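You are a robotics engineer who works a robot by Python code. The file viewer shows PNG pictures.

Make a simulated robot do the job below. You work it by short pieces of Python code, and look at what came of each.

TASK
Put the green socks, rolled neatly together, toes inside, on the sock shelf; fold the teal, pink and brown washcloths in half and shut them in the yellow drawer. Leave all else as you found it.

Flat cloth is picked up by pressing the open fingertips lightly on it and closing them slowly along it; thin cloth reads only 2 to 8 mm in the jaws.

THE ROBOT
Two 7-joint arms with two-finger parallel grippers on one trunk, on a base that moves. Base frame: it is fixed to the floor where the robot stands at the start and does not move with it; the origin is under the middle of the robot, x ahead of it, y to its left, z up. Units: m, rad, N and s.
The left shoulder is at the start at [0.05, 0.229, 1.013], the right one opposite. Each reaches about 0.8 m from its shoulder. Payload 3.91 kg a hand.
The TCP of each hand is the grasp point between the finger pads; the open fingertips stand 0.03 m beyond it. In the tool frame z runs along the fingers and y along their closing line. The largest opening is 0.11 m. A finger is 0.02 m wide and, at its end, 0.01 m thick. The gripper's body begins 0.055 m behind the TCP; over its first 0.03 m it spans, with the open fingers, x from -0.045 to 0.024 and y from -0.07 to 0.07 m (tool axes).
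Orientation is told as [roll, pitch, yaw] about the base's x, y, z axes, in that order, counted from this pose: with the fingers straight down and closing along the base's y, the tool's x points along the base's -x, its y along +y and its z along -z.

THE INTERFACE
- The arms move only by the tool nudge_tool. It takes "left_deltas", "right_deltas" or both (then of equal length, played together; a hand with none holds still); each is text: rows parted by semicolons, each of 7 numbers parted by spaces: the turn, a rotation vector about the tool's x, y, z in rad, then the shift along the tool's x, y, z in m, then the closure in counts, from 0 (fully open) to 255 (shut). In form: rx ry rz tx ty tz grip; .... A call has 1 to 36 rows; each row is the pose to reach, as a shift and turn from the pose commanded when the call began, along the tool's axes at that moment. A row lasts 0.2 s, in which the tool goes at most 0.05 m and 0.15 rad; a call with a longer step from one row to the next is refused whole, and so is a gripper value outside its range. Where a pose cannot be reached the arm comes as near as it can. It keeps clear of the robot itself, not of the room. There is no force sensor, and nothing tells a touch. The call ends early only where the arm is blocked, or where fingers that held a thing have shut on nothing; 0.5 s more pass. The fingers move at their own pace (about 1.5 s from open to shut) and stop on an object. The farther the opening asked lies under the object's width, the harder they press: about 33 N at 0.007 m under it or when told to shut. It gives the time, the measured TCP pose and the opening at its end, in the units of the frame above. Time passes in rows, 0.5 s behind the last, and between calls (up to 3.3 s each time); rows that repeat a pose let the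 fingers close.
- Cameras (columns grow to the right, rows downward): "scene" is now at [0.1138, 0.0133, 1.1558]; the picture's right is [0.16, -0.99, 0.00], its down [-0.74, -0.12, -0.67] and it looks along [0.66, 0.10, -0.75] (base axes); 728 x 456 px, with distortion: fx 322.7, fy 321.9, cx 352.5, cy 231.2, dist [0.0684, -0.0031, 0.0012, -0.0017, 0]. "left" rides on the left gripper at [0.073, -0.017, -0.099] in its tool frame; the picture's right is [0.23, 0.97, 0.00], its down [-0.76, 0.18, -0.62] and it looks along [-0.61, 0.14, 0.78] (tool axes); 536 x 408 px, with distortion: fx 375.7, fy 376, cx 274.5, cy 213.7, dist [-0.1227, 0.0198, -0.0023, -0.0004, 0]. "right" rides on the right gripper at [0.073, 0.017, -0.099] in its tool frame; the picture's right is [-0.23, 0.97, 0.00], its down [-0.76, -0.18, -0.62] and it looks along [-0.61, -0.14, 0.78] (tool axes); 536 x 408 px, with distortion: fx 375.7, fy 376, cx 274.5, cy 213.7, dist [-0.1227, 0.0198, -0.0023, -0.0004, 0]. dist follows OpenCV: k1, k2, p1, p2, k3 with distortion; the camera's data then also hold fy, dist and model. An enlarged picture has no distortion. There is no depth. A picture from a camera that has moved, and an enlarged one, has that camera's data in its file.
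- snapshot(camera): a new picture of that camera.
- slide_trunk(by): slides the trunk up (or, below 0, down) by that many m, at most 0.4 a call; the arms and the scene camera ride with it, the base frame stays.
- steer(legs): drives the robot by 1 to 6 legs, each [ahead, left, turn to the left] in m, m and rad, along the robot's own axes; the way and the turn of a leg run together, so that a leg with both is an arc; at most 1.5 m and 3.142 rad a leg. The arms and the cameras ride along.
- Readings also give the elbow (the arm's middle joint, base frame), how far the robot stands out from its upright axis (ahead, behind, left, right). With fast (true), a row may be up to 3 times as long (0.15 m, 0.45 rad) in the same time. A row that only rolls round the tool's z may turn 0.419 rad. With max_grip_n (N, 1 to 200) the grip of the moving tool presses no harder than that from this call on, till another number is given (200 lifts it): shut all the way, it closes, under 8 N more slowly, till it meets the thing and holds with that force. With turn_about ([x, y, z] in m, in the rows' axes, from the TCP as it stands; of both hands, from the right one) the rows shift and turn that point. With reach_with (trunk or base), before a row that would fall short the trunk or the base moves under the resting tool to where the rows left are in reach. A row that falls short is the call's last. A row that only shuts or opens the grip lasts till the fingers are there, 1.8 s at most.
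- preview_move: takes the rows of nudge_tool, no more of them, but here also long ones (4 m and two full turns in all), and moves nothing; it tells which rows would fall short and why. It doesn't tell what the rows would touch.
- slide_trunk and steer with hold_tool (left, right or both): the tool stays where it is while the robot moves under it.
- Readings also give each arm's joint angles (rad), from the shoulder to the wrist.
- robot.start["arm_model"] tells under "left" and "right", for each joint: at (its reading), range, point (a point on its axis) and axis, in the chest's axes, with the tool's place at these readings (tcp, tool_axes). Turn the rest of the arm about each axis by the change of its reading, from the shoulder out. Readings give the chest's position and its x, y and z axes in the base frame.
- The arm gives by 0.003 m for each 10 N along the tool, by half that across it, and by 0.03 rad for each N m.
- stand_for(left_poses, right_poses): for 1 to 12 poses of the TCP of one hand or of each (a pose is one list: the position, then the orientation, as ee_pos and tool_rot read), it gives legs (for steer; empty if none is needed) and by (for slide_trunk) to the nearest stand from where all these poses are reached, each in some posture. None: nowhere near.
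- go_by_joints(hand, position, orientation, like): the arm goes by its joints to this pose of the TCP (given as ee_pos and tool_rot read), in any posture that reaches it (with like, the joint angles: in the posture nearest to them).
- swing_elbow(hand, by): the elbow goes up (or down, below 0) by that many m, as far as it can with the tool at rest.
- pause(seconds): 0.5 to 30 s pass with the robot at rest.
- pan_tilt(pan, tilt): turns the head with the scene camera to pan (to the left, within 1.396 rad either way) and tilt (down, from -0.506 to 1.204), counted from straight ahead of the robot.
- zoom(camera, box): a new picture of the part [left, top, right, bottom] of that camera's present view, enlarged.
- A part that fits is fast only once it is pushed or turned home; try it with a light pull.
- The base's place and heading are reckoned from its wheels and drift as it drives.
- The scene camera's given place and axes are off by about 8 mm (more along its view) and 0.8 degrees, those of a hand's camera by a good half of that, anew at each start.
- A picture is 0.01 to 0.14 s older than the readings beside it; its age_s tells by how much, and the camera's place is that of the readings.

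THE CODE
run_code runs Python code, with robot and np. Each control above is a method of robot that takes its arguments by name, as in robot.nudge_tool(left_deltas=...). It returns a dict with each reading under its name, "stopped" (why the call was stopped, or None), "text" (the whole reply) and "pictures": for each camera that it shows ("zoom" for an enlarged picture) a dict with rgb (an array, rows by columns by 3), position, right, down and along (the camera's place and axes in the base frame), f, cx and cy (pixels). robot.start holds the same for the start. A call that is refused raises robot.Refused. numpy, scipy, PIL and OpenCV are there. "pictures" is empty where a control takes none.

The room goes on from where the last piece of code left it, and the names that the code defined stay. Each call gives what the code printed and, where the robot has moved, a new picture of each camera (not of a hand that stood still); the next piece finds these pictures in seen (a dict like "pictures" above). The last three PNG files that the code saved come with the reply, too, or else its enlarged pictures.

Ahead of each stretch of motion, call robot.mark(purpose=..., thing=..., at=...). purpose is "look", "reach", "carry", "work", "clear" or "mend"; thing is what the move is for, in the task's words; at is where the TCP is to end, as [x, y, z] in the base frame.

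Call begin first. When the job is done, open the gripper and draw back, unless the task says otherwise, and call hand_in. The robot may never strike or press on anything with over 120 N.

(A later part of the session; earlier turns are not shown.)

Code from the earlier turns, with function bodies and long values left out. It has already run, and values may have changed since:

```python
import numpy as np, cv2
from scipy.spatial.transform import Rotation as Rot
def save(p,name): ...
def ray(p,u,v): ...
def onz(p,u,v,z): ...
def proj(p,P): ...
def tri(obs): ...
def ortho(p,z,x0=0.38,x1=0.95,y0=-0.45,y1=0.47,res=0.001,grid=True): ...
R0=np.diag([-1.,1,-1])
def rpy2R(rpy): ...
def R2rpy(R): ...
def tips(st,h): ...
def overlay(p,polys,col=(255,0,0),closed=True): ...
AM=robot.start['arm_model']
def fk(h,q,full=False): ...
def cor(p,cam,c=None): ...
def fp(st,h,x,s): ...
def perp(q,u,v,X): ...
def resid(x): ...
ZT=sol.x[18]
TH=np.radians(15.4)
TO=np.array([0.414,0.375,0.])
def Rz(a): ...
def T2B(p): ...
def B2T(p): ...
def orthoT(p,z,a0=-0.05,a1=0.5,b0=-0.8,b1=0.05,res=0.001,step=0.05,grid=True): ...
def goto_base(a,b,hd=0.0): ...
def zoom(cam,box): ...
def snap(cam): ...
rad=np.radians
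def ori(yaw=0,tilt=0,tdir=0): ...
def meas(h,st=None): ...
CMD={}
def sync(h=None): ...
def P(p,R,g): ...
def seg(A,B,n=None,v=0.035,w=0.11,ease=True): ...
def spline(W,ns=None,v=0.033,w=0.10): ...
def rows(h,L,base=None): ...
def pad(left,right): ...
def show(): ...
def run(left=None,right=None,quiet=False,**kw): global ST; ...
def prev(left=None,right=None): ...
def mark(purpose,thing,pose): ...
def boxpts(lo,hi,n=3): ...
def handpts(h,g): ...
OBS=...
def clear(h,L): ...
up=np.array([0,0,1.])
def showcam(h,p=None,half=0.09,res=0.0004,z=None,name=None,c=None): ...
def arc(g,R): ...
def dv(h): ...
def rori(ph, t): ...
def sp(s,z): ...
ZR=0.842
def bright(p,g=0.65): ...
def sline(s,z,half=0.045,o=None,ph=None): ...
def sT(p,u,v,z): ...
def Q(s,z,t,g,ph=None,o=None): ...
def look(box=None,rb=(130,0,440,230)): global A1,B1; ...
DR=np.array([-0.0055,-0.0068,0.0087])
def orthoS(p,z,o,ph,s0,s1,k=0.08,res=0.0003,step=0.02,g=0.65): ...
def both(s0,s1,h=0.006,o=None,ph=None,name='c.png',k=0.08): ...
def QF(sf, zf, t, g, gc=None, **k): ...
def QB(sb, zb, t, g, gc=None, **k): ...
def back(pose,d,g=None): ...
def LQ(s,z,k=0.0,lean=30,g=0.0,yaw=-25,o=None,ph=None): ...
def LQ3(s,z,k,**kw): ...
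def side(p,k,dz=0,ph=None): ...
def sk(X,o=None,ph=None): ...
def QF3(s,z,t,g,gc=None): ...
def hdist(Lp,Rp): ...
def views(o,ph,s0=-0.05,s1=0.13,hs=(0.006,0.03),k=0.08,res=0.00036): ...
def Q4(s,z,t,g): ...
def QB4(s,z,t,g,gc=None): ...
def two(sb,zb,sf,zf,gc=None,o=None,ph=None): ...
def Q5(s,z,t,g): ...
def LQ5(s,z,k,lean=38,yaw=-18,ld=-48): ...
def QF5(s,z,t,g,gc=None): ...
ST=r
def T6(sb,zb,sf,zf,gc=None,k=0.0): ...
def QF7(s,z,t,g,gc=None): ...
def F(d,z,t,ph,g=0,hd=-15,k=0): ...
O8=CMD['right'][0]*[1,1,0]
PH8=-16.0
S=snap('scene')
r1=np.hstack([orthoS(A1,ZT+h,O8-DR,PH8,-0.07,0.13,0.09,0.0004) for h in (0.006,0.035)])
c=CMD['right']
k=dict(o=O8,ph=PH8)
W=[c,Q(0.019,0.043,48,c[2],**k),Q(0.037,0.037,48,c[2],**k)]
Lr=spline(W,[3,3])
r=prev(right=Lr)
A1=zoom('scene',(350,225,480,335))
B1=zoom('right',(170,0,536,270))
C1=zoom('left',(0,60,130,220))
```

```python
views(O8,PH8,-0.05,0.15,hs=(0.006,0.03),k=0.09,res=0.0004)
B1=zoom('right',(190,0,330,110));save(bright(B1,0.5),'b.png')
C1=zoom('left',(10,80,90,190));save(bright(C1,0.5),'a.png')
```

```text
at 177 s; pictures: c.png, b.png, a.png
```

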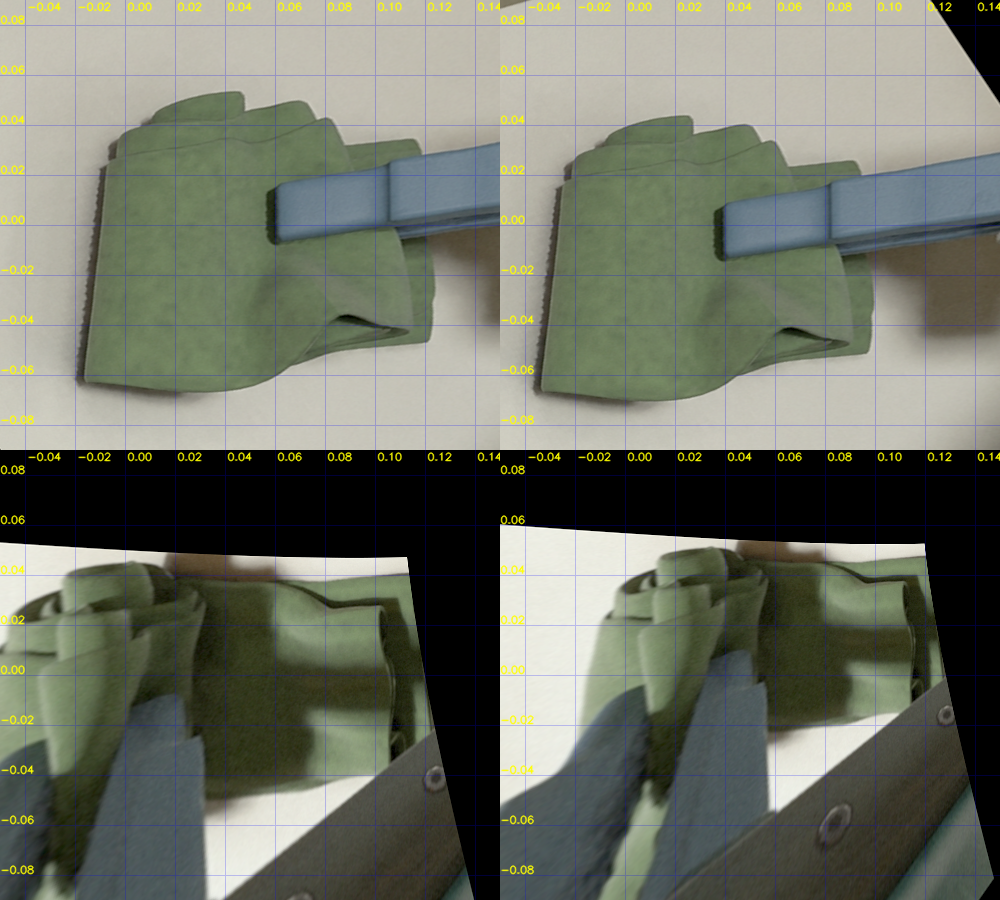

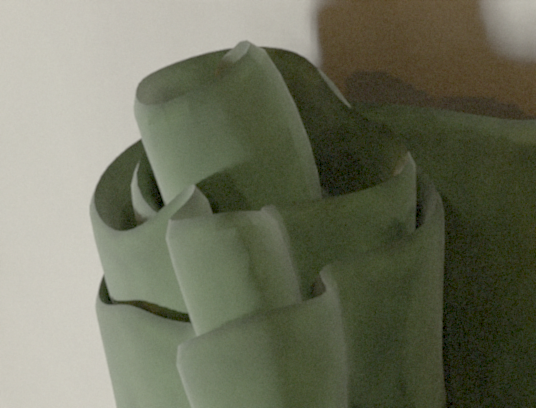

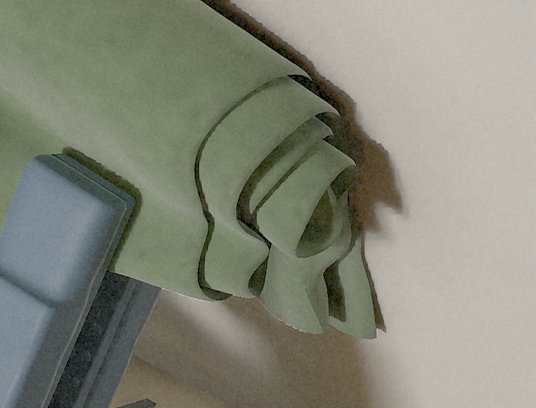

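```python
c=CMD['right'];k=dict(o=O8,ph=PH8)
W=[c,Q(0.056,0.032,42,0,**k),Q(0.066,0.021,38,0,**k)]
Lr=spline(W,[3,3]);print(clear('right',Lr))
r=prev(right=Lr)
assert 'every row is in reach' in r['text']
assert min(clear('right',Lr).values())>0.015
mark('work','green socks',W[-1]);run(right=Lr)
A1=zoom('scene',(350,215,480,325));save(bright(A1),'a.png')
views(O8,PH8,-0.03,0.17,hs=(0.006,0.03),k=0.09,res=0.0004)
C1=zoom('left',(0,80,110,220));save(bright(C1,0.55),'b.png')
```

```text
{'shelf': 0.06, 'wall': 0.028, 'table': 0.053, 'brkR': 0.088, 'brkL': 0.08}
every row is in reach
left tip [0.0632 0.1327 0.899 ] err mm [-0.2 -0.2  2. ] rot err 0.002 gap 0.0 q [1.529, 1.121, -1.737, 2.056, -1.59, 0.881, -2.543] elbow [-0.2641  0.3704  1.1432]
right tip [ 0.243  -0.131   0.8638] err mm [0.1 0.3 0.8] rot err 0.003 gap 0.0082 q [1.368, 0.14, -1.508, 0.354, -1.189, 1.859, -0.735] elbow [ 0.1091 -0.2996  1.091 ]
chest z 1.1523 t 178.9
at 180 s; pictures: scene, right, a.png, c.png, b.png
```

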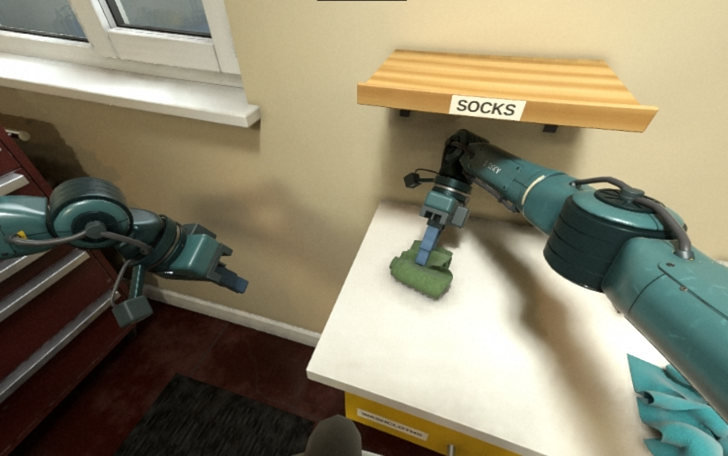

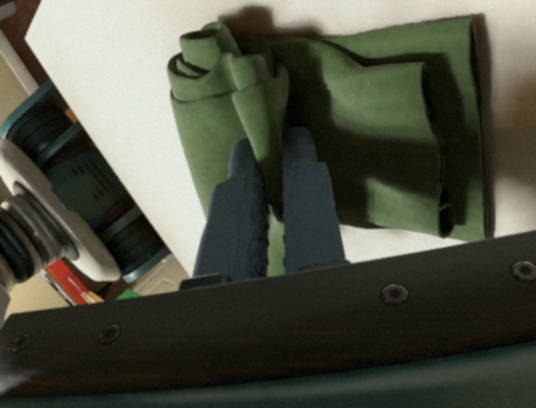

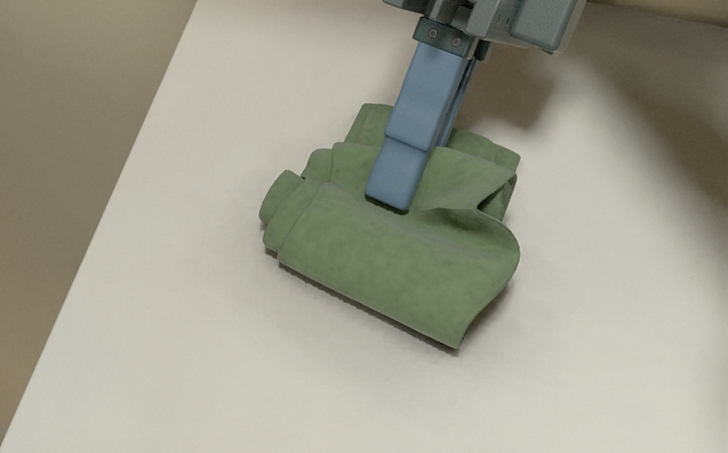

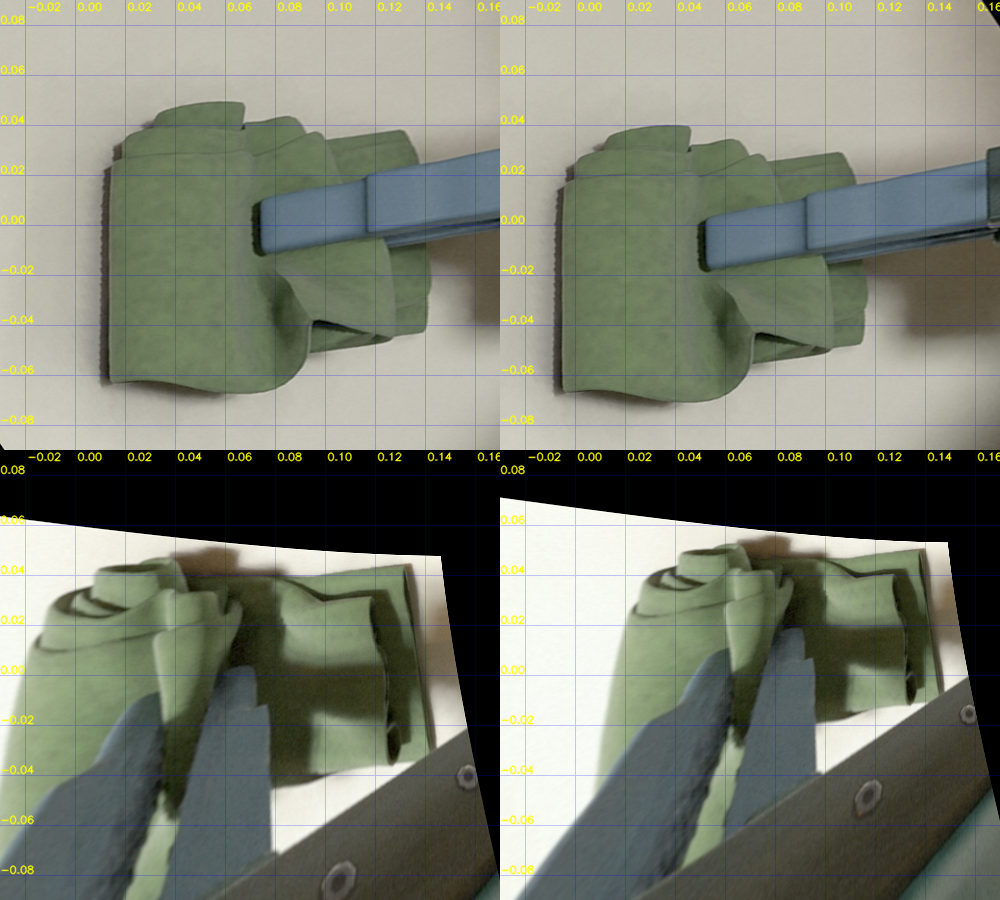

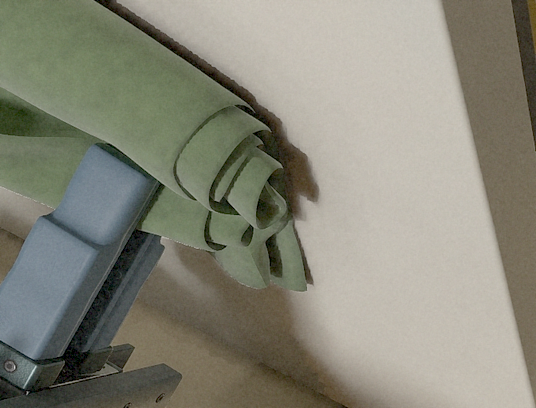

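```python
c=CMD['right']
O9=O8+dv(PH8)*(-0.125);PH9=PH8;k=dict(o=O9,ph=PH9)
D1=Q(0.066,0.0215,38,0,**k)
Ld=seg(c,D1,7)
R1=two(0.064,0.0245,0.088,0.0155,**k);R2=two(0.068,0.046,0.104,0.036,**k);R3=Q(0.066,0.058,3,0.062,**k);R4=Q(0.036,0.056,-18,0.085,**k)
Lrel=spline([D1,R1,R2,R3,R4],[4,3,3,4])
print(clear('right',Ld),clear('right',Lrel))
r=prev(right=Ld+Lrel)
print(hdist([CMD['left']],Ld+Lrel))
```

```text
{'shelf': 0.061, 'wall': 0.042, 'table': 0.054, 'brkR': 0.098, 'brkL': 0.089} {'shelf': 0.01, 'wall': 0.161, 'table': 0.061, 'brkR': 0.2, 'brkL': 0.16}
every row is in reach
[0.265 0.251 0.235 0.219 0.204 0.193 0.186 0.183 0.181 0.175 0.17  0.169
 0.168 0.166 0.155 0.14  0.126 0.111 0.097 0.084 0.074]
at 180 s; pictures: scene
```

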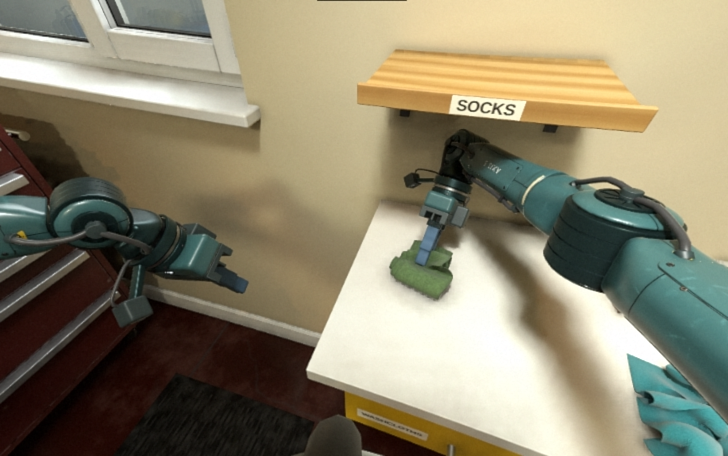

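```python
mark('work','green socks',D1);run(right=Ld)
A1=zoom('scene',(330,265,460,375));save(bright(A1),'a.png')
views(O9,PH9,-0.03,0.17,hs=(0.006,0.03),k=0.09,res=0.0004)
L=snap('left');save(bright(L),'b.png')
```

```text
left tip [0.0634 0.1324 0.8991] err mm [ 0.1 -0.5  2.1] rot err 0.002 gap 0.0 q [1.529, 1.121, -1.737, 2.056, -1.588, 0.883, -2.543] elbow [-0.2641  0.3704  1.1432]
right tip [ 0.1227 -0.0967  0.8641] err mm [-0.1  0.1  0.6] rot err 0.003 gap 0.0078 q [1.3, 0.452, -1.503, 1.286, -1.136, 1.566, -0.187] elbow [ 0.1135 -0.3974  1.077 ]
chest z 1.1521 t 181.6
at 183 s; pictures: scene, right, a.png, c.png, b.png
```

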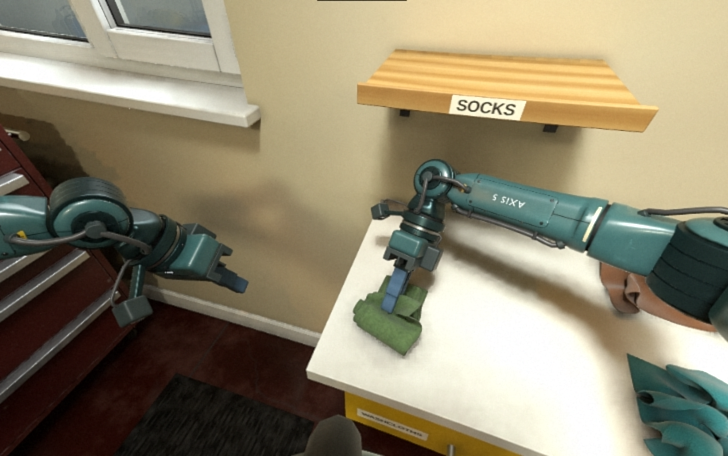

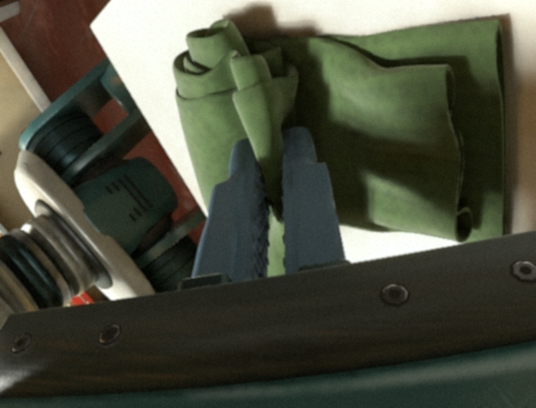

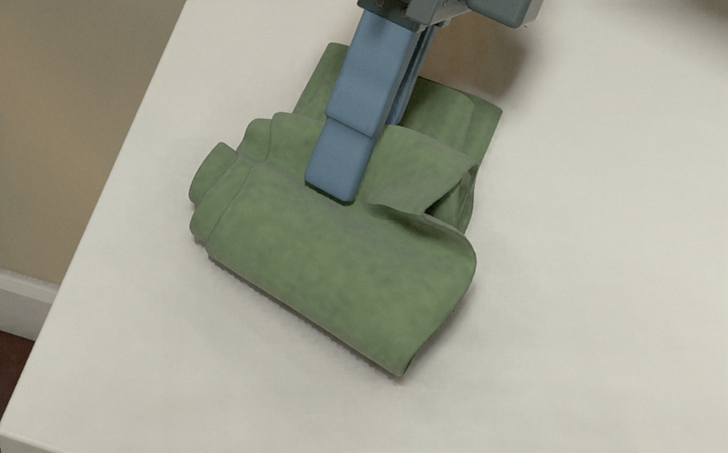

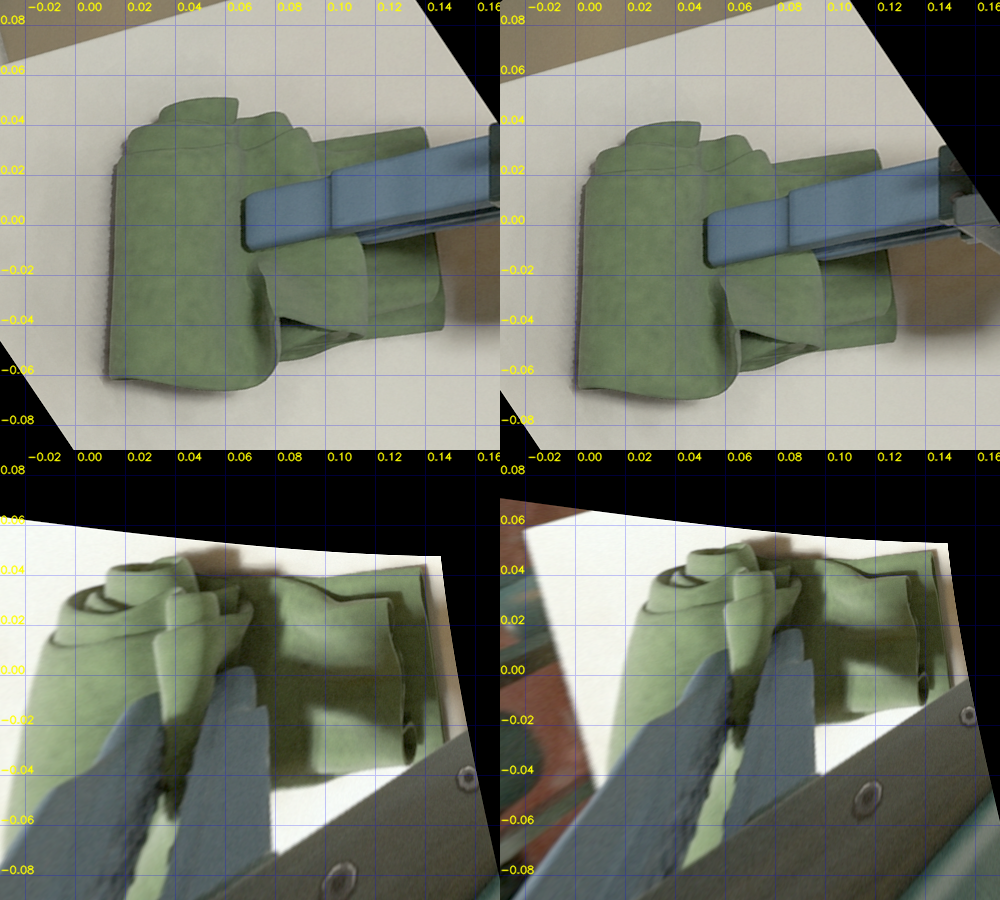

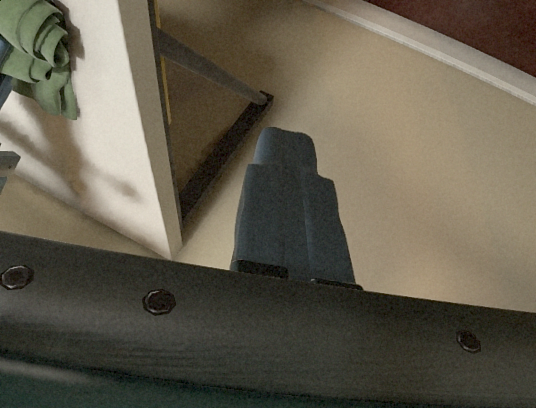

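```python
C1=zoom('left',(0,0,130,130));save(bright(C1,0.55),'b.png')
B1=zoom('right',(160,5,320,125));save(bright(B1,0.5),'a.png')
```

```text
at 184 s; pictures: b.png, a.png
```

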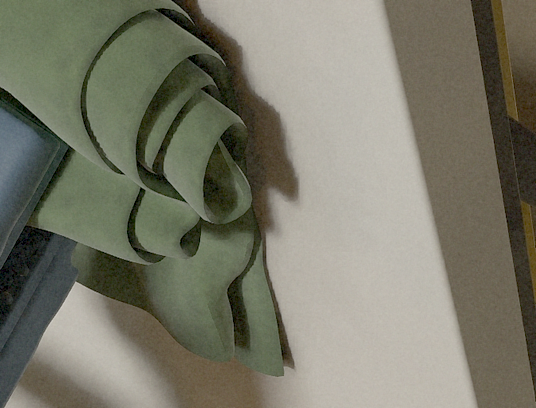

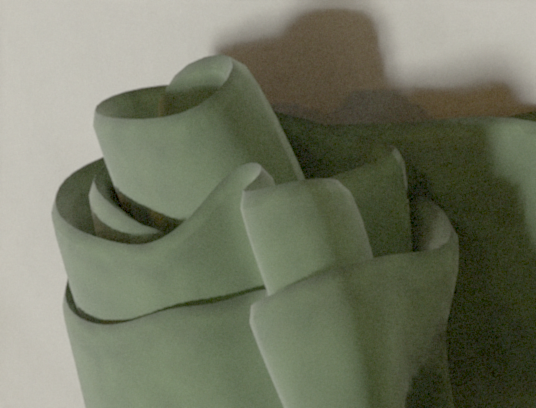

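```python
R4=Q(0.036,0.060,-18,0.085,o=O9,ph=PH9)
Lrel=spline([D1,R1,R2,R3,R4],[4,3,3,4]);print(clear('right',Lrel))
mark('reach','green socks',R4);run(right=Lrel)
A1=zoom('scene',(330,265,460,375));save(bright(A1),'a.png')
views(O9,PH9,-0.03,0.17,hs=(0.006,0.03),k=0.09,res=0.0004)
C1=zoom('left',(0,0,130,130));save(bright(C1,0.55),'b.png')
```

```text
{'shelf': 0.01, 'wall': 0.161, 'table': 0.061, 'brkR': 0.2, 'brkL': 0.16}
left tip [0.0634 0.1324 0.899 ] err mm [ 0.  -0.5  2. ] rot err 0.002 gap 0.0 q [1.529, 1.121, -1.737, 2.056, -1.588, 0.883, -2.543] elbow [-0.2641  0.3704  1.1432]
right tip [ 0.0947 -0.0882  0.9024] err mm [0.8 0.3 0.4] rot err 0.004 gap 0.085 q [1.616, 0.311, -1.749, 1.965, -1.843, 1.599, 0.689] elbow [ 0.1231 -0.3513  1.162 ]
chest z 1.1521 t 187.1
at 187 s; pictures: scene, right, a.png, c.png, b.png
```

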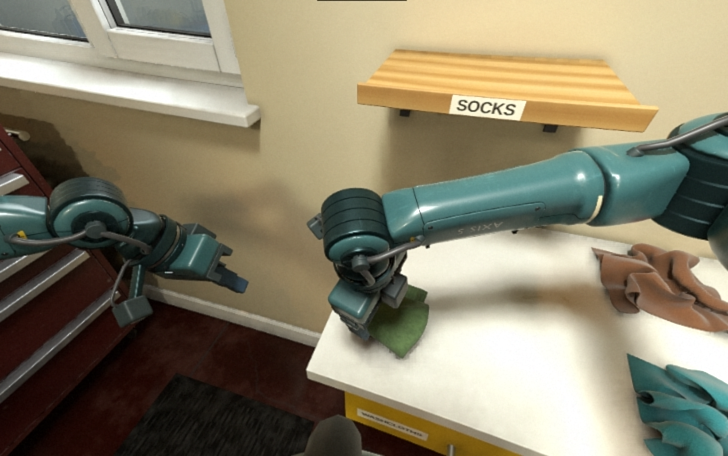

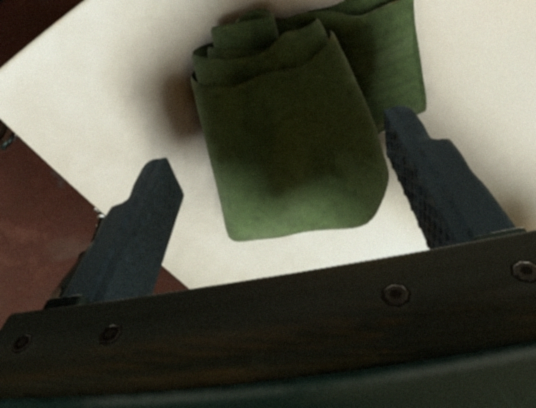

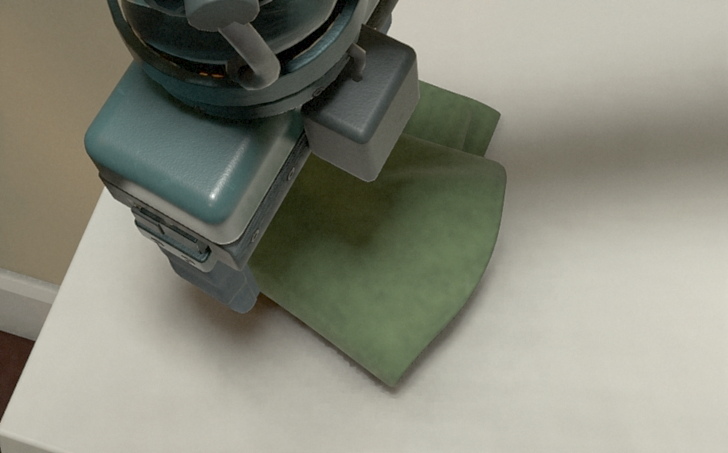

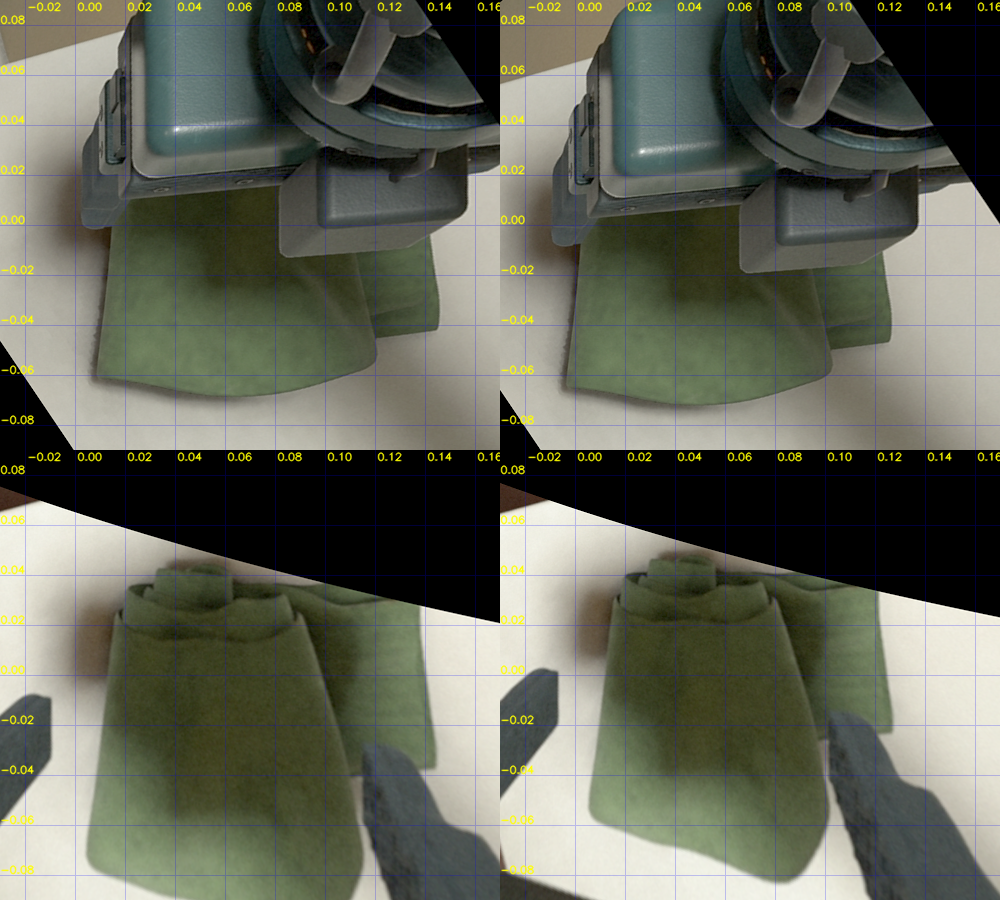

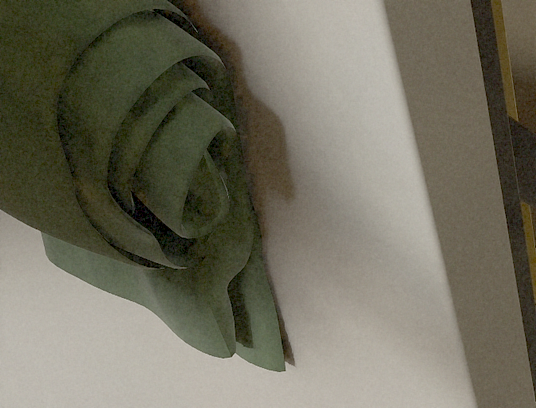

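```python
print({k:v for k,v in ST.items() if k not in('pictures','text')})
for j in robot.start['arm_model']['right']['joints'] if 'joints' in robot.start['arm_model']['right'] else []: print(j)
print(robot.start['arm_model']['right'].keys() if isinstance(robot.start['arm_model']['right'],dict) else robot.start['arm_model']['right'])
def basepose(p):
    R=Rz(TH)@p[1];pos=T2B(p[0]-p[1][:,2]*.03)
    e=Rot.from_matrix(R@R0.T).as_euler('xyz')
    return [float(x) for x in pos]+[float(x) for x in e]
print(basepose(CMD['right']),ST['right_ee_pos'],ST['right_tool_rot'])
for zz in (1.2,1.5,1.8,2.0):
    print(zz,robot.stand_for(right_poses=[basepose(P([0.1,-0.2,zz],rori(-90,0),0))])['text'])
```

```text
{'stopped': None, 'time_s': 187.1, 'left_ee_pos': [0.4269, 0.5269, 0.925], 'left_tool_rot': [-0.387, -0.361, 0.342], 'left_finger_gap': 0.0, 'left_joint angles': [1.529, 1.121, -1.737, 2.056, -1.588, 0.883, -2.543], 'left_elbow': [0.061, 0.662, 1.1432], 'right_ee_pos': [0.5194, 0.3151, 0.9309], 'right_tool_rot': [0.316, 0.003, -1.582], 'right_finger_gap': 0.085, 'right_joint angles': [1.616, 0.311, -1.749, 1.965, -1.843, 1.599, 0.689], 'right_elbow': [0.626, 0.069, 1.162], "right joints allow a turn about the tool's z of": [2.443, -3.665], 'trunk travel left (down, up)': [-0.372, 0.131], 'robot x, y, heading': [0.1649, 0.1323, 0.579], 'stands out': [0.47, 0.3, 0.56, 0.36], 'chest position': [0.1654, 0.1327, 1.1521], 'chest axes': [[0.8373, 0.5468, -0.0001], [-0.5468, 0.8373, 0.0], [0.0001, 0.0001, 1.0]], 'head pan, tilt': [0.002, 0.719]}
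dict_keys(['at', 'range', 'point', 'axis', 'slides', 'tcp', 'tool_axes'])
[0.5187760125642027, 0.3146748256697913, 0.9305316954888545, 0.3141592653589793, 0.0, -1.5812683023068619] [0.5194, 0.3151, 0.9309] [0.316, 0.003, -1.582]
1.2 legs: []
by: 0.0
1.5 legs: None
by: None
1.8 legs: None
by: None
2.0 legs: None
by: None
at 187 s; pictures: scene
```

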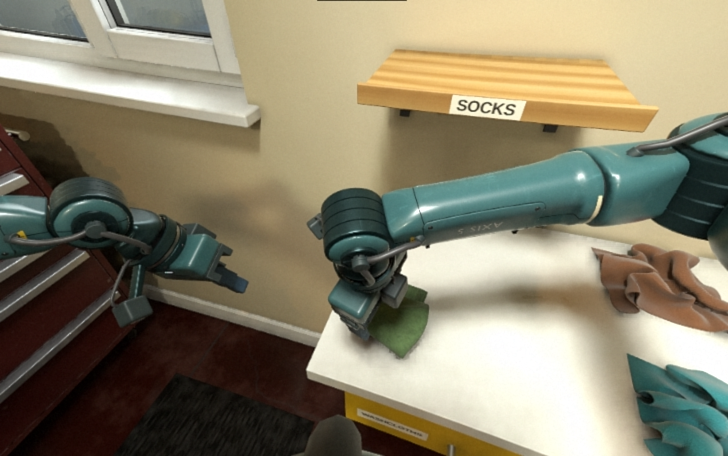

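```python
print(np.round(AM['right']['range'],2));print(np.round(AM['left']['range'],2));print(np.round(AM['right']['point'],3),AM['right']['tcp'])
from scipy.optimize import least_squares
def chest(st=None,dz=0,base=None):
    st=st or ST
    if base is None:
        C=B2T(st['chest position'])+up*dz;Rc=Rz(-TH)@np.array(st['chest axes']).T
    else:
        C=np.array([base[0],base[1],base[3]]);Rc=Rz(rad(base[2]))
    return C,Rc
def ik(h,pose,q0,ch,w=0.003):
    C,Rc=ch;pt=Rc.T@(pose[0]-pose[1][:,2]*.03-C);Rt=Rc.T@pose[1];rg=np.array(AM[h]['range'])
    q0=np.clip(q0,rg[:,0]+.03,rg[:,1]-.03)
    def f(q):
        p,R=fk(h,q);return np.r_[p-pt,0.2*Rot.from_matrix(R@Rt.T).as_rotvec(),w*(q-q0)]
    s=least_squares(f,q0,bounds=(rg[:,0]+.02,rg[:,1]-.02));q=s.x
    pts=fk(h,q,True)[2]@Rc.T+C
    return q,float(np.linalg.norm(s.fun[:6])),pts
def ikpath(h,L,ch,q0=None):
    q=np.array(ST[h+'_joint angles']) if q0 is None else q0;out=[]
    for p in L:
        q,e,pts=ik(h,p,q,ch);out.append((q,e,pts))
    return out
ZS=ZR+(1.163-ZT)
ch=chest(dz=0.125);print(ch[0])
for ph in (-90,-120,-150,-180):
    W=[CMD['right'],P([0.08,-0.12,1.05],rori(-16,0),0),P([0.10,-0.17,1.30],rori((ph-16)/2,20),0),P([0.32,-0.18,1.34],rori(ph,35),0),P([0.35,-0.17,1.22],rori(ph,35),0),P([0.32,-0.18,1.2],rori(ph,50),0),P([0.32,-0.18,1.2],rori(ph,15),0)]
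    o=ikpath('right',spline(W,[3,4,4,2,2,2]),ch)
    print(ph)
    for i in (6,10,12,14,16):print('  ',np.round(o[i][0],2),round(o[i][1],4),np.round(o[i][2][3],2),np.round(o[i][2][5],2))
```

```text
[[-1.15  2.97]
 [-0.4   2.57]
 [-2.57  2.57]
 [ 0.03  2.51]
 [-2.86  2.86]
 [-2.01  2.01]
 [-3.    3.  ]]
[[-1.15  2.97]
 [-0.4   2.57]
 [-2.57  2.57]
 [ 0.03  2.51]
 [-2.86  2.86]
 [-2.01  2.01]
 [-3.    3.  ]]
[[ 0.05  -0.165  0.   ]
 [ 0.05  -0.229  0.   ]
 [ 0.118 -0.285  0.028]
 [ 0.29  -0.401  0.097]
 [ 0.336 -0.317  0.117]
 [ 0.397 -0.124  0.143]
 [ 0.396 -0.124  0.088]] [0.3949, -0.1235, -0.047]
[-0.304  -0.1676  1.2771]
-90
   [ 1.94  0.75 -1.3   1.72 -0.94  1.77  0.85] 0.0 [ 0.09 -0.49  1.37] [ 0.15 -0.23  1.51]
   [ 1.93  0.6  -1.36  0.91 -1.1   1.67  0.79] 0.0 [ 0.1  -0.45  1.37] [ 0.32 -0.31  1.52]
   [ 1.72  0.65 -1.4   0.99 -1.14  1.46  0.7 ] 0.0 [ 0.11 -0.46  1.32] [ 0.35 -0.3   1.4 ]
   [ 1.53  0.88 -1.3   1.29 -0.99  1.23  0.66] 0.0 [ 0.08 -0.52  1.27] [ 0.32 -0.35  1.34]
   [ 1.81  0.59 -1.54  1.1  -1.29  1.61  0.86] 0.0 [ 0.11 -0.44  1.34] [ 0.32 -0.24  1.41]
-120
   [ 1.97  0.79 -1.31  1.8  -0.97  1.7   1.11] 0.0 [ 0.08 -0.5   1.37] [ 0.13 -0.24  1.51]
   [ 1.98  0.74 -1.43  1.29 -1.31  1.45  1.46] 0.0 [ 0.08 -0.49  1.38] [ 0.26 -0.29  1.52]
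   [ 1.77  0.79 -1.49  1.37 -1.39  1.21  1.43] 0.0 [ 0.09 -0.5   1.33] [ 0.29 -0.28  1.4 ]
   [ 1.64  1.04 -1.47  1.71 -1.45  0.86  1.5 ] 0.0 [ 0.06 -0.56  1.29] [ 0.24 -0.33  1.34]
   [ 1.85  0.64 -1.59  1.26 -1.38  1.52  1.47] 0.0 [ 0.1  -0.46  1.35] [ 0.29 -0.23  1.41]
-150
   [ 2.    0.82 -1.33  1.87 -1.02  1.65  1.39] 0.0 [ 0.07 -0.51  1.38] [ 0.11 -0.24  1.51]
   [ 2.07  0.71 -1.53  1.45 -1.55  1.46  2.13] 0.0 [ 0.08 -0.48  1.4 ] [ 0.21 -0.24  1.52]
   [ 1.87  0.75 -1.61  1.54 -1.7   1.23  2.19] 0.0 [ 0.09 -0.49  1.35] [ 0.24 -0.23  1.4 ]
   [ 1.78  0.96 -1.62  1.93 -2.07  1.03  2.49] 0.0 [ 0.07 -0.54  1.32] [ 0.17 -0.26  1.34]
   [ 1.85  0.63 -1.58  1.34 -1.52  1.54  2.07] 0.0001 [ 0.1  -0.45  1.35] [ 0.27 -0.21  1.41]
-180
   [ 2.04  0.83 -1.35  1.93 -1.08  1.62  1.68] 0.0 [ 0.07 -0.52  1.38] [ 0.09 -0.24  1.51]
   [ 2.14  0.56 -1.64  1.41 -1.69  1.62  2.68] 0.0 [ 0.08 -0.44  1.42] [ 0.19 -0.18  1.52]
   [ 1.95  0.59 -1.73  1.5  -1.84  1.43  2.8 ] 0.0 [ 0.1  -0.44  1.37] [ 0.22 -0.17  1.4 ]
   [ 1.65  0.71 -1.46  1.87 -2.33  1.59  2.98] 0.0001 [ 0.11 -0.47  1.3 ] [ 0.15 -0.18  1.34]
   [ 1.68  0.54 -1.3   1.32 -1.8   1.78  2.61] 0.0 [ 0.12 -0.42  1.31] [ 0.26 -0.18  1.41]
at 187 s; pictures: none, as the robot has not moved
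```

```python
ph=-105
W=[CMD['right'],P([0.08,-0.12,1.05],rori(-16,0),0),P([0.10,-0.15,1.28],rori(-70,20),0),P([0.32,-0.19,1.33],rori(ph,30),0),P([0.335,-0.12,1.23],rori(ph,40),0),P([0.32,-0.18,1.2],rori(ph,50),0),P([0.32,-0.18,1.22],rori(ph,15),0)]
Lx=spline(W,[5,7,7,3,3,4])
for dz in (0,0.125):
    o=ikpath('right',Lx,chest(dz=dz));print(dz)
    for i in (4,11,18,21,24,28):print('  ',np.round(o[i][0],2),round(o[i][1],4),np.round(o[i][2][3],2),np.round(o[i][2][5],2))
r=prev(right=Lx);print(clear('right',Lx))
B1=zoom('right',(150,0,450,250));save(bright(B1,0.5),'b.png')
```

```text
0
   [ 1.78  0.5  -1.42  1.91 -1.31  1.74  0.46] 0.0 [ 0.11 -0.41  1.21] [ 0.08 -0.12  1.27]
   [ 2.14  0.59 -1.26  1.46 -0.9   1.89  1.15] 0.0 [ 0.07 -0.45  1.3 ] [ 0.13 -0.22  1.49]
   [ 2.21  0.29 -1.44  0.34 -1.22  1.89  0.85] 0.0001 [ 0.07 -0.36  1.33] [ 0.29 -0.3   1.52]
   [ 1.94  0.55 -1.38  0.99 -1.18  1.44  1.12] 0.0 [ 0.1  -0.43  1.26] [ 0.3  -0.26  1.4 ]
   [ 1.81  0.88 -1.31  1.35 -1.12  1.25  1.11] 0.0 [ 0.08 -0.52  1.21] [ 0.28 -0.34  1.34]
   [ 2.06  0.4  -1.53  0.75 -1.27  1.84  1.02] 0.0001 [ 0.09 -0.39  1.29] [ 0.31 -0.23  1.43]
0.125
   [ 1.6   0.53 -1.62  1.99 -1.57  1.52  0.48] 0.0 [ 0.12 -0.42  1.28] [ 0.08 -0.12  1.27]
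   [ 1.93  0.76 -1.33  1.83 -1.02  1.64  1.17] 0.0 [ 0.09 -0.49  1.37] [ 0.13 -0.22  1.49]
   [ 1.95  0.67 -1.4   1.1  -1.22  1.6   1.11] 0.0 [ 0.09 -0.47  1.38] [ 0.29 -0.3   1.52]
   [ 1.71  0.7  -1.4   1.28 -1.27  1.21  1.16] 0.0 [ 0.1  -0.47  1.32] [ 0.3  -0.26  1.4 ]
   [ 1.55  0.99 -1.33  1.53 -1.18  1.01  1.03] 0.0 [ 0.07 -0.55  1.28] [ 0.28 -0.34  1.34]
   [ 1.84  0.6  -1.53  1.15 -1.33  1.6   1.16] 0.0 [ 0.11 -0.44  1.35] [ 0.31 -0.23  1.43]
every row is in reach
{'shelf': 0.026, 'wall': 0.032, 'table': 0.162, 'brkR': 0.102, 'brkL': 0.214}
at 187 s; pictures: scene, b.png
```

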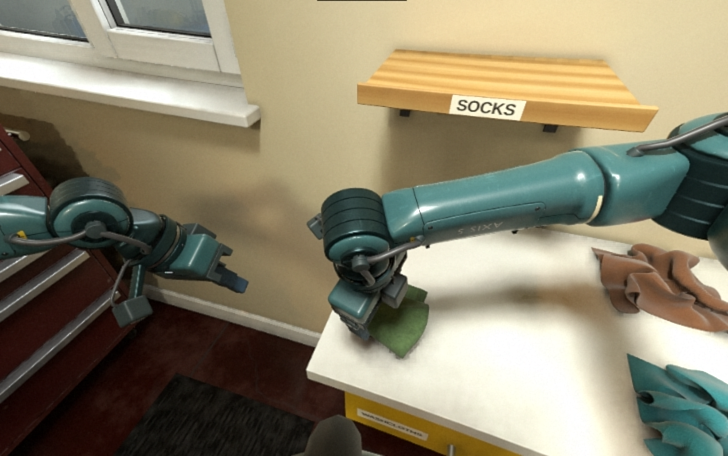

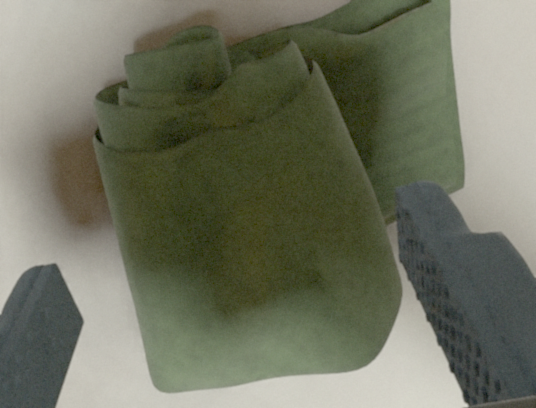

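```python
O10=O9+dv(PH9+90)*(-0.012);k=dict(o=O10,ph=PH9)
c=CMD['right']
G1=two(0.002,0.020,0.076,0.038,**k);G2=two(0.005,0.005,0.070,0.018,**k);G3=two(0.012,0.0052,0.045,0.015,**k);G4=two(0.016,0.0075,0.031,0.013,0.008,**k)
G5=Q(0.024,0.012,-19,0.008,**k)
G6=Q(0.040,0.07,0,0.008,**k)
Lg=spline([c,G1,G2,G3,G4,G5,G6],[2,3,4,4,2,4])
print(clear('right',Lg),hdist([CMD['left']],Lg).min())
r=prev(right=Lg);assert 'every row is in reach' in r['text']
mark('reach','green socks',G4);run(right=Lg[:15])
B1=zoom('right',(130,0,450,250));save(bright(B1,0.5),'b.png')
C1=zoom('left',(0,0,130,130));save(bright(C1,0.55),'c.png')
A1=zoom('scene',(330,265,460,375));save(bright(A1),'a.png')
```

```text
{'shelf': 0.083, 'wall': 0.285, 'table': 0.075, 'brkR': 0.311, 'brkL': 0.268} 0.075
every row is in reach
left tip [0.0634 0.1323 0.8991] err mm [ 0.  -0.6  2.1] rot err 0.002 gap 0.0 q [1.52, 1.121, -1.728, 2.056, -1.592, 0.887, -2.543] elbow [-0.2645  0.3693  1.142 ]
right tip [ 0.0793 -0.0967  0.8548] err mm [0.3 0.1 0.8] rot err 0.006 gap 0.0153 q [1.539, 0.29, -1.845, 1.995, -1.963, 1.559, 0.782] elbow [ 0.123 -0.345  1.138]
chest z 1.1522 t 190.2
at 191 s; pictures: scene, right, b.png, c.png, a.png
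```

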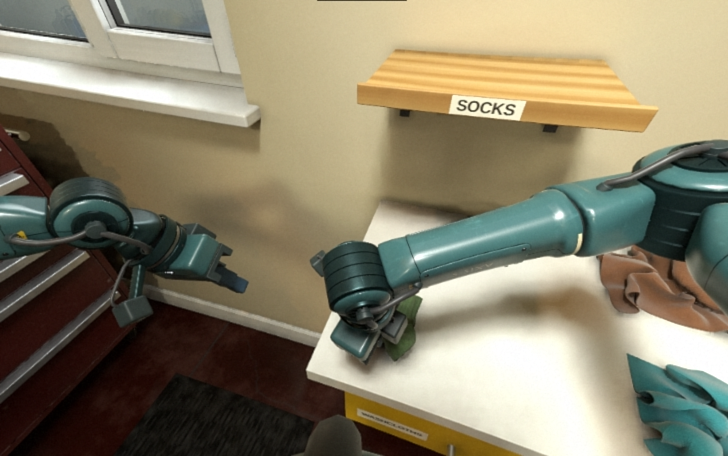

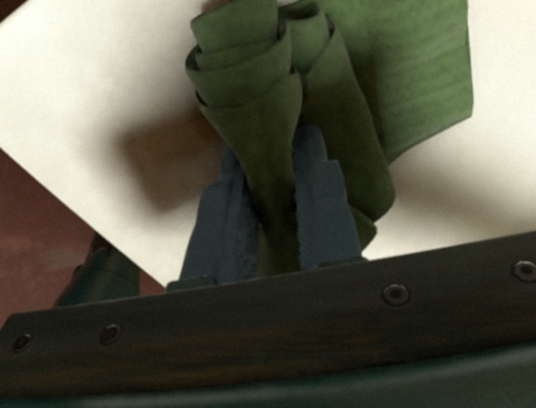

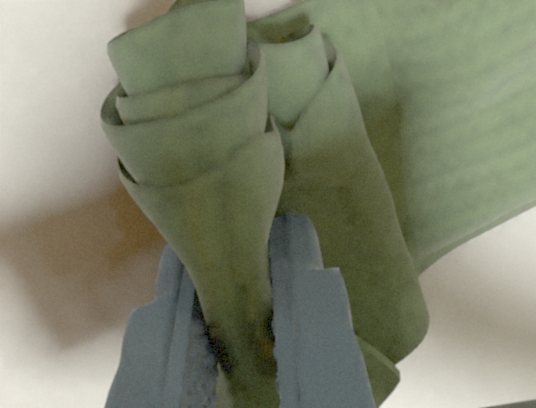

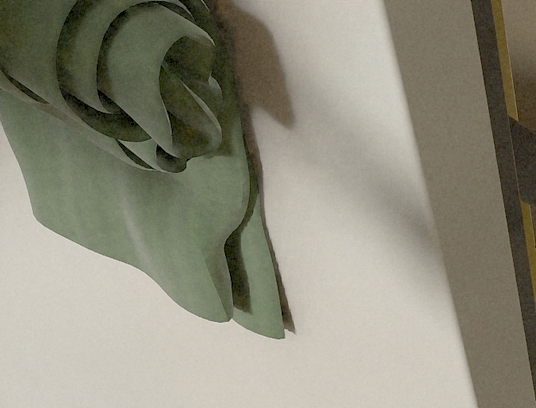

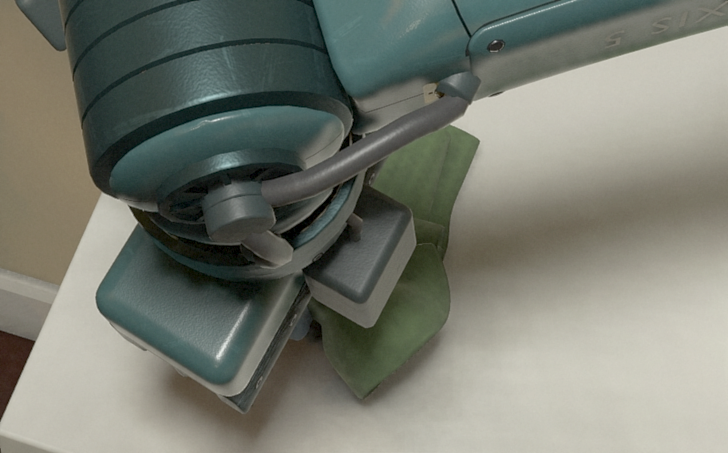

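```python
c=CMD['right'];g=0.008
C1_=Q(0.036,0.075,-2,g,o=O10,ph=PH9)
C2_=P([0.085,-0.125,1.02],rori(-38,14),g)
C3_=P([0.075,-0.16,1.16],rori(-78,28),g)
Lc=spline([c,C1_,C2_,C3_],[4,5,7]);print(clear('right',Lc),hdist([CMD['left']],Lc).min())
r=prev(right=Lc);assert 'every row is in reach' in r['text']
assert min(clear('right',Lc).values())>0.015
SH=P([0.325,-0.18,ZS+0.03],rori(-105,45),g)
mark('carry','green socks',SH);run(right=Lc)
S=snap('scene');uv=proj(S,T2B(C3_[0]-up*0.04))[0];print(uv)
A1=zoom('scene',(uv[0]-150,uv[1]-95,uv[0]+150,uv[1]+95));save(bright(A1),'a.png')
```

```text
{'shelf': 0.013, 'wall': 0.232, 'table': 0.099, 'brkR': 0.255, 'brkL': 0.224} 0.082
every row is in reach
Traceback (most recent call last):
  File "code96", line 7, in <module>
    assert min(clear('right',Lc).values())>0.015
           ^^^^^^^^^^^^^^^^^^^^^^^^^^^^^^^^^^^^^
AssertionError
at 191 s; pictures: scene
```

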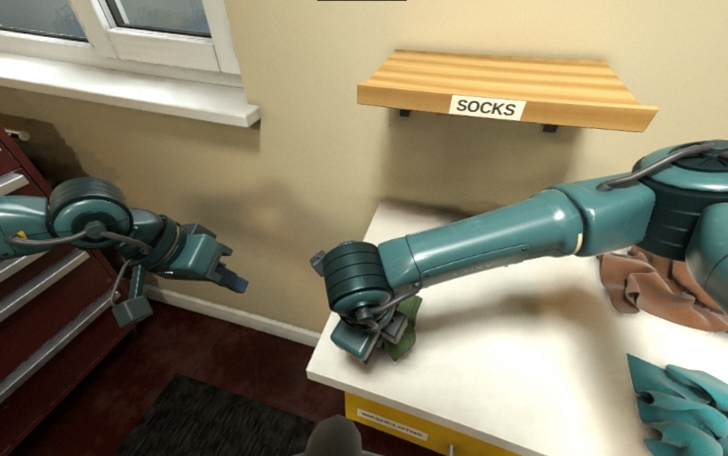

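```python
C2_=P([0.065,-0.125,1.02],rori(-34,8),g)
C3_=P([0.065,-0.16,1.16],rori(-75,26),g)
Lc=spline([c,C1_,C2_,C3_],[4,5,7]);print(clear('right',Lc),hdist([CMD['left']],Lc).min())
r=prev(right=Lc);assert 'every row is in reach' in r['text']
assert min(clear('right',Lc).values())>0.02
SH=P([0.325,-0.18,ZS+0.03],rori(-105,45),g)
mark('carry','green socks',SH);run(right=Lc)
S=snap('scene');uv=proj(S,T2B(C3_[0]-up*0.04))[0];print(uv)
A1=zoom('scene',(uv[0]-150,uv[1]-95,uv[0]+150,uv[1]+95));save(bright(A1),'a.png')
```

```text
{'shelf': 0.037, 'wall': 0.251, 'table': 0.099, 'brkR': 0.27, 'brkL': 0.254} 0.082
every row is in reach
left tip [0.0634 0.1325 0.8986] err mm [ 0.  -0.4  1.6] rot err 0.002 gap 0.0 q [1.522, 1.121, -1.726, 2.056, -1.59, 0.887, -2.543] elbow [-0.2646  0.3695  1.1409]
right tip [ 0.0646 -0.16    1.16  ] err mm [-0.4 -0.  -0. ] rot err 0.004 gap 0.015 q [1.918, 0.874, -1.262, 1.995, -0.977, 1.539, 1.323] elbow [ 0.0712 -0.5248  1.2301]
chest z 1.1517 t 194.3
[461.3737 211.701 ]
at 195 s; pictures: scene, right, a.png
```

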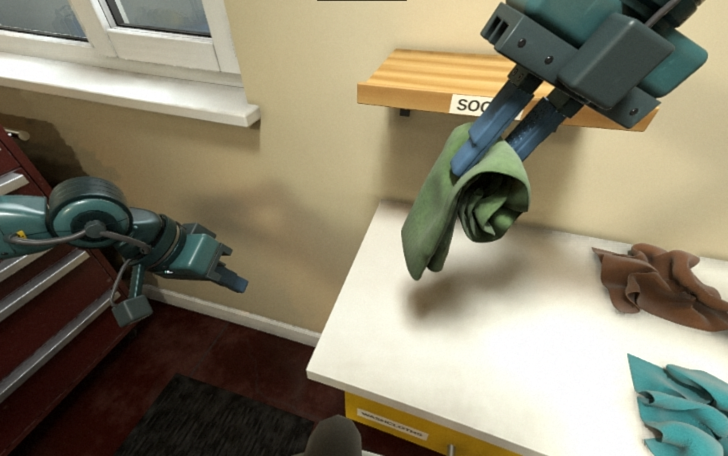

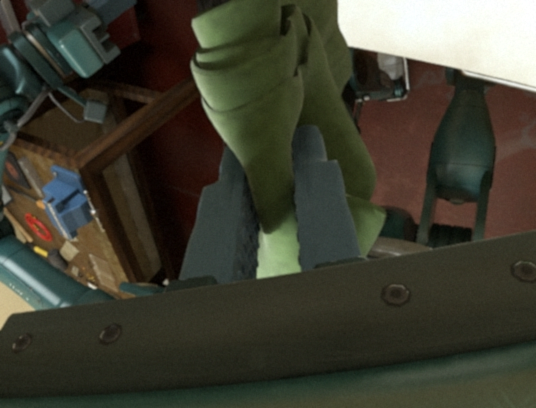

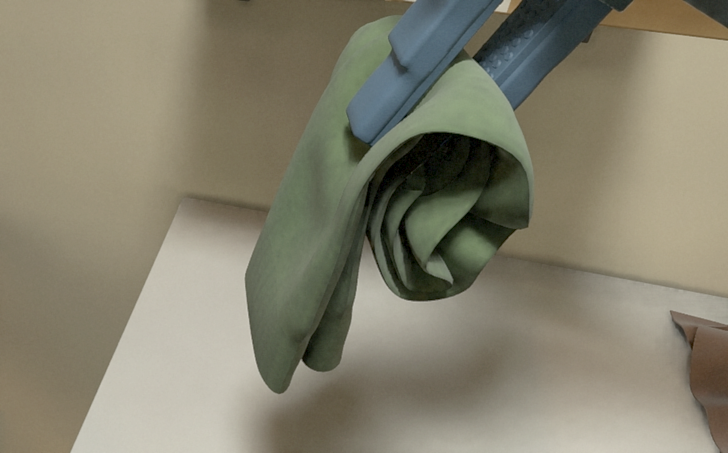

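```python
def orthoV(p,o,ph,k,s0,s1,z0,z1,res=0.0004,step=0.02,g=0.65):
    """vertical plane through o+k*dv(ph+90); columns = s along ph, rows = z relative to o[2]"""
    ss=np.arange(s0,s1,res);zs=np.arange(z1,z0,-res);Z,S=np.meshgrid(zs,ss,indexing='ij')
    Pt=o[None,:]+S.ravel()[:,None]*dv(ph)+k*dv(ph+90)+Z.ravel()[:,None]*up
    uv=proj(p,Pt@Rz(TH).T+TO).reshape(*S.shape,2).astype(np.float32)
    im=bright(cv2.remap(p['rgb'],uv[...,0],uv[...,1],cv2.INTER_CUBIC),g).copy();ov=im.copy();tx=[]
    for x in np.arange(np.ceil(s0/step)*step,s1,step):
        j=int(round((x-s0)/res));cv2.line(ov,(j,0),(j,im.shape[0]),(0,0,255),1);tx.append(('%.2f'%x,(j+2,10)))
    for y in np.arange(np.ceil(z0/step)*step,z1,step):
        i=int(round((z1-y)/res));cv2.line(ov,(0,i),(im.shape[1],i),(0,0,255),1);tx.append(('%.2f'%y,(0,i-2)))
    im=cv2.addWeighted(im,0.78,ov,0.22,0)
    for t,oo in tx:cv2.putText(im,t,oo,0,0.35,(255,255,0),1,cv2.LINE_AA)
    return im
tp=meas('right')[0]-DR
save(np.hstack([orthoV(A1,tp,-75,kk,-0.09,0.09,-0.13,0.06) for kk in (-0.045,-0.01)]),'c.png')
A2=zoom('scene',(340,10,680,160));save(bright(A2),'b.png')
```

```text
at 199 s; pictures: c.png, b.png
```

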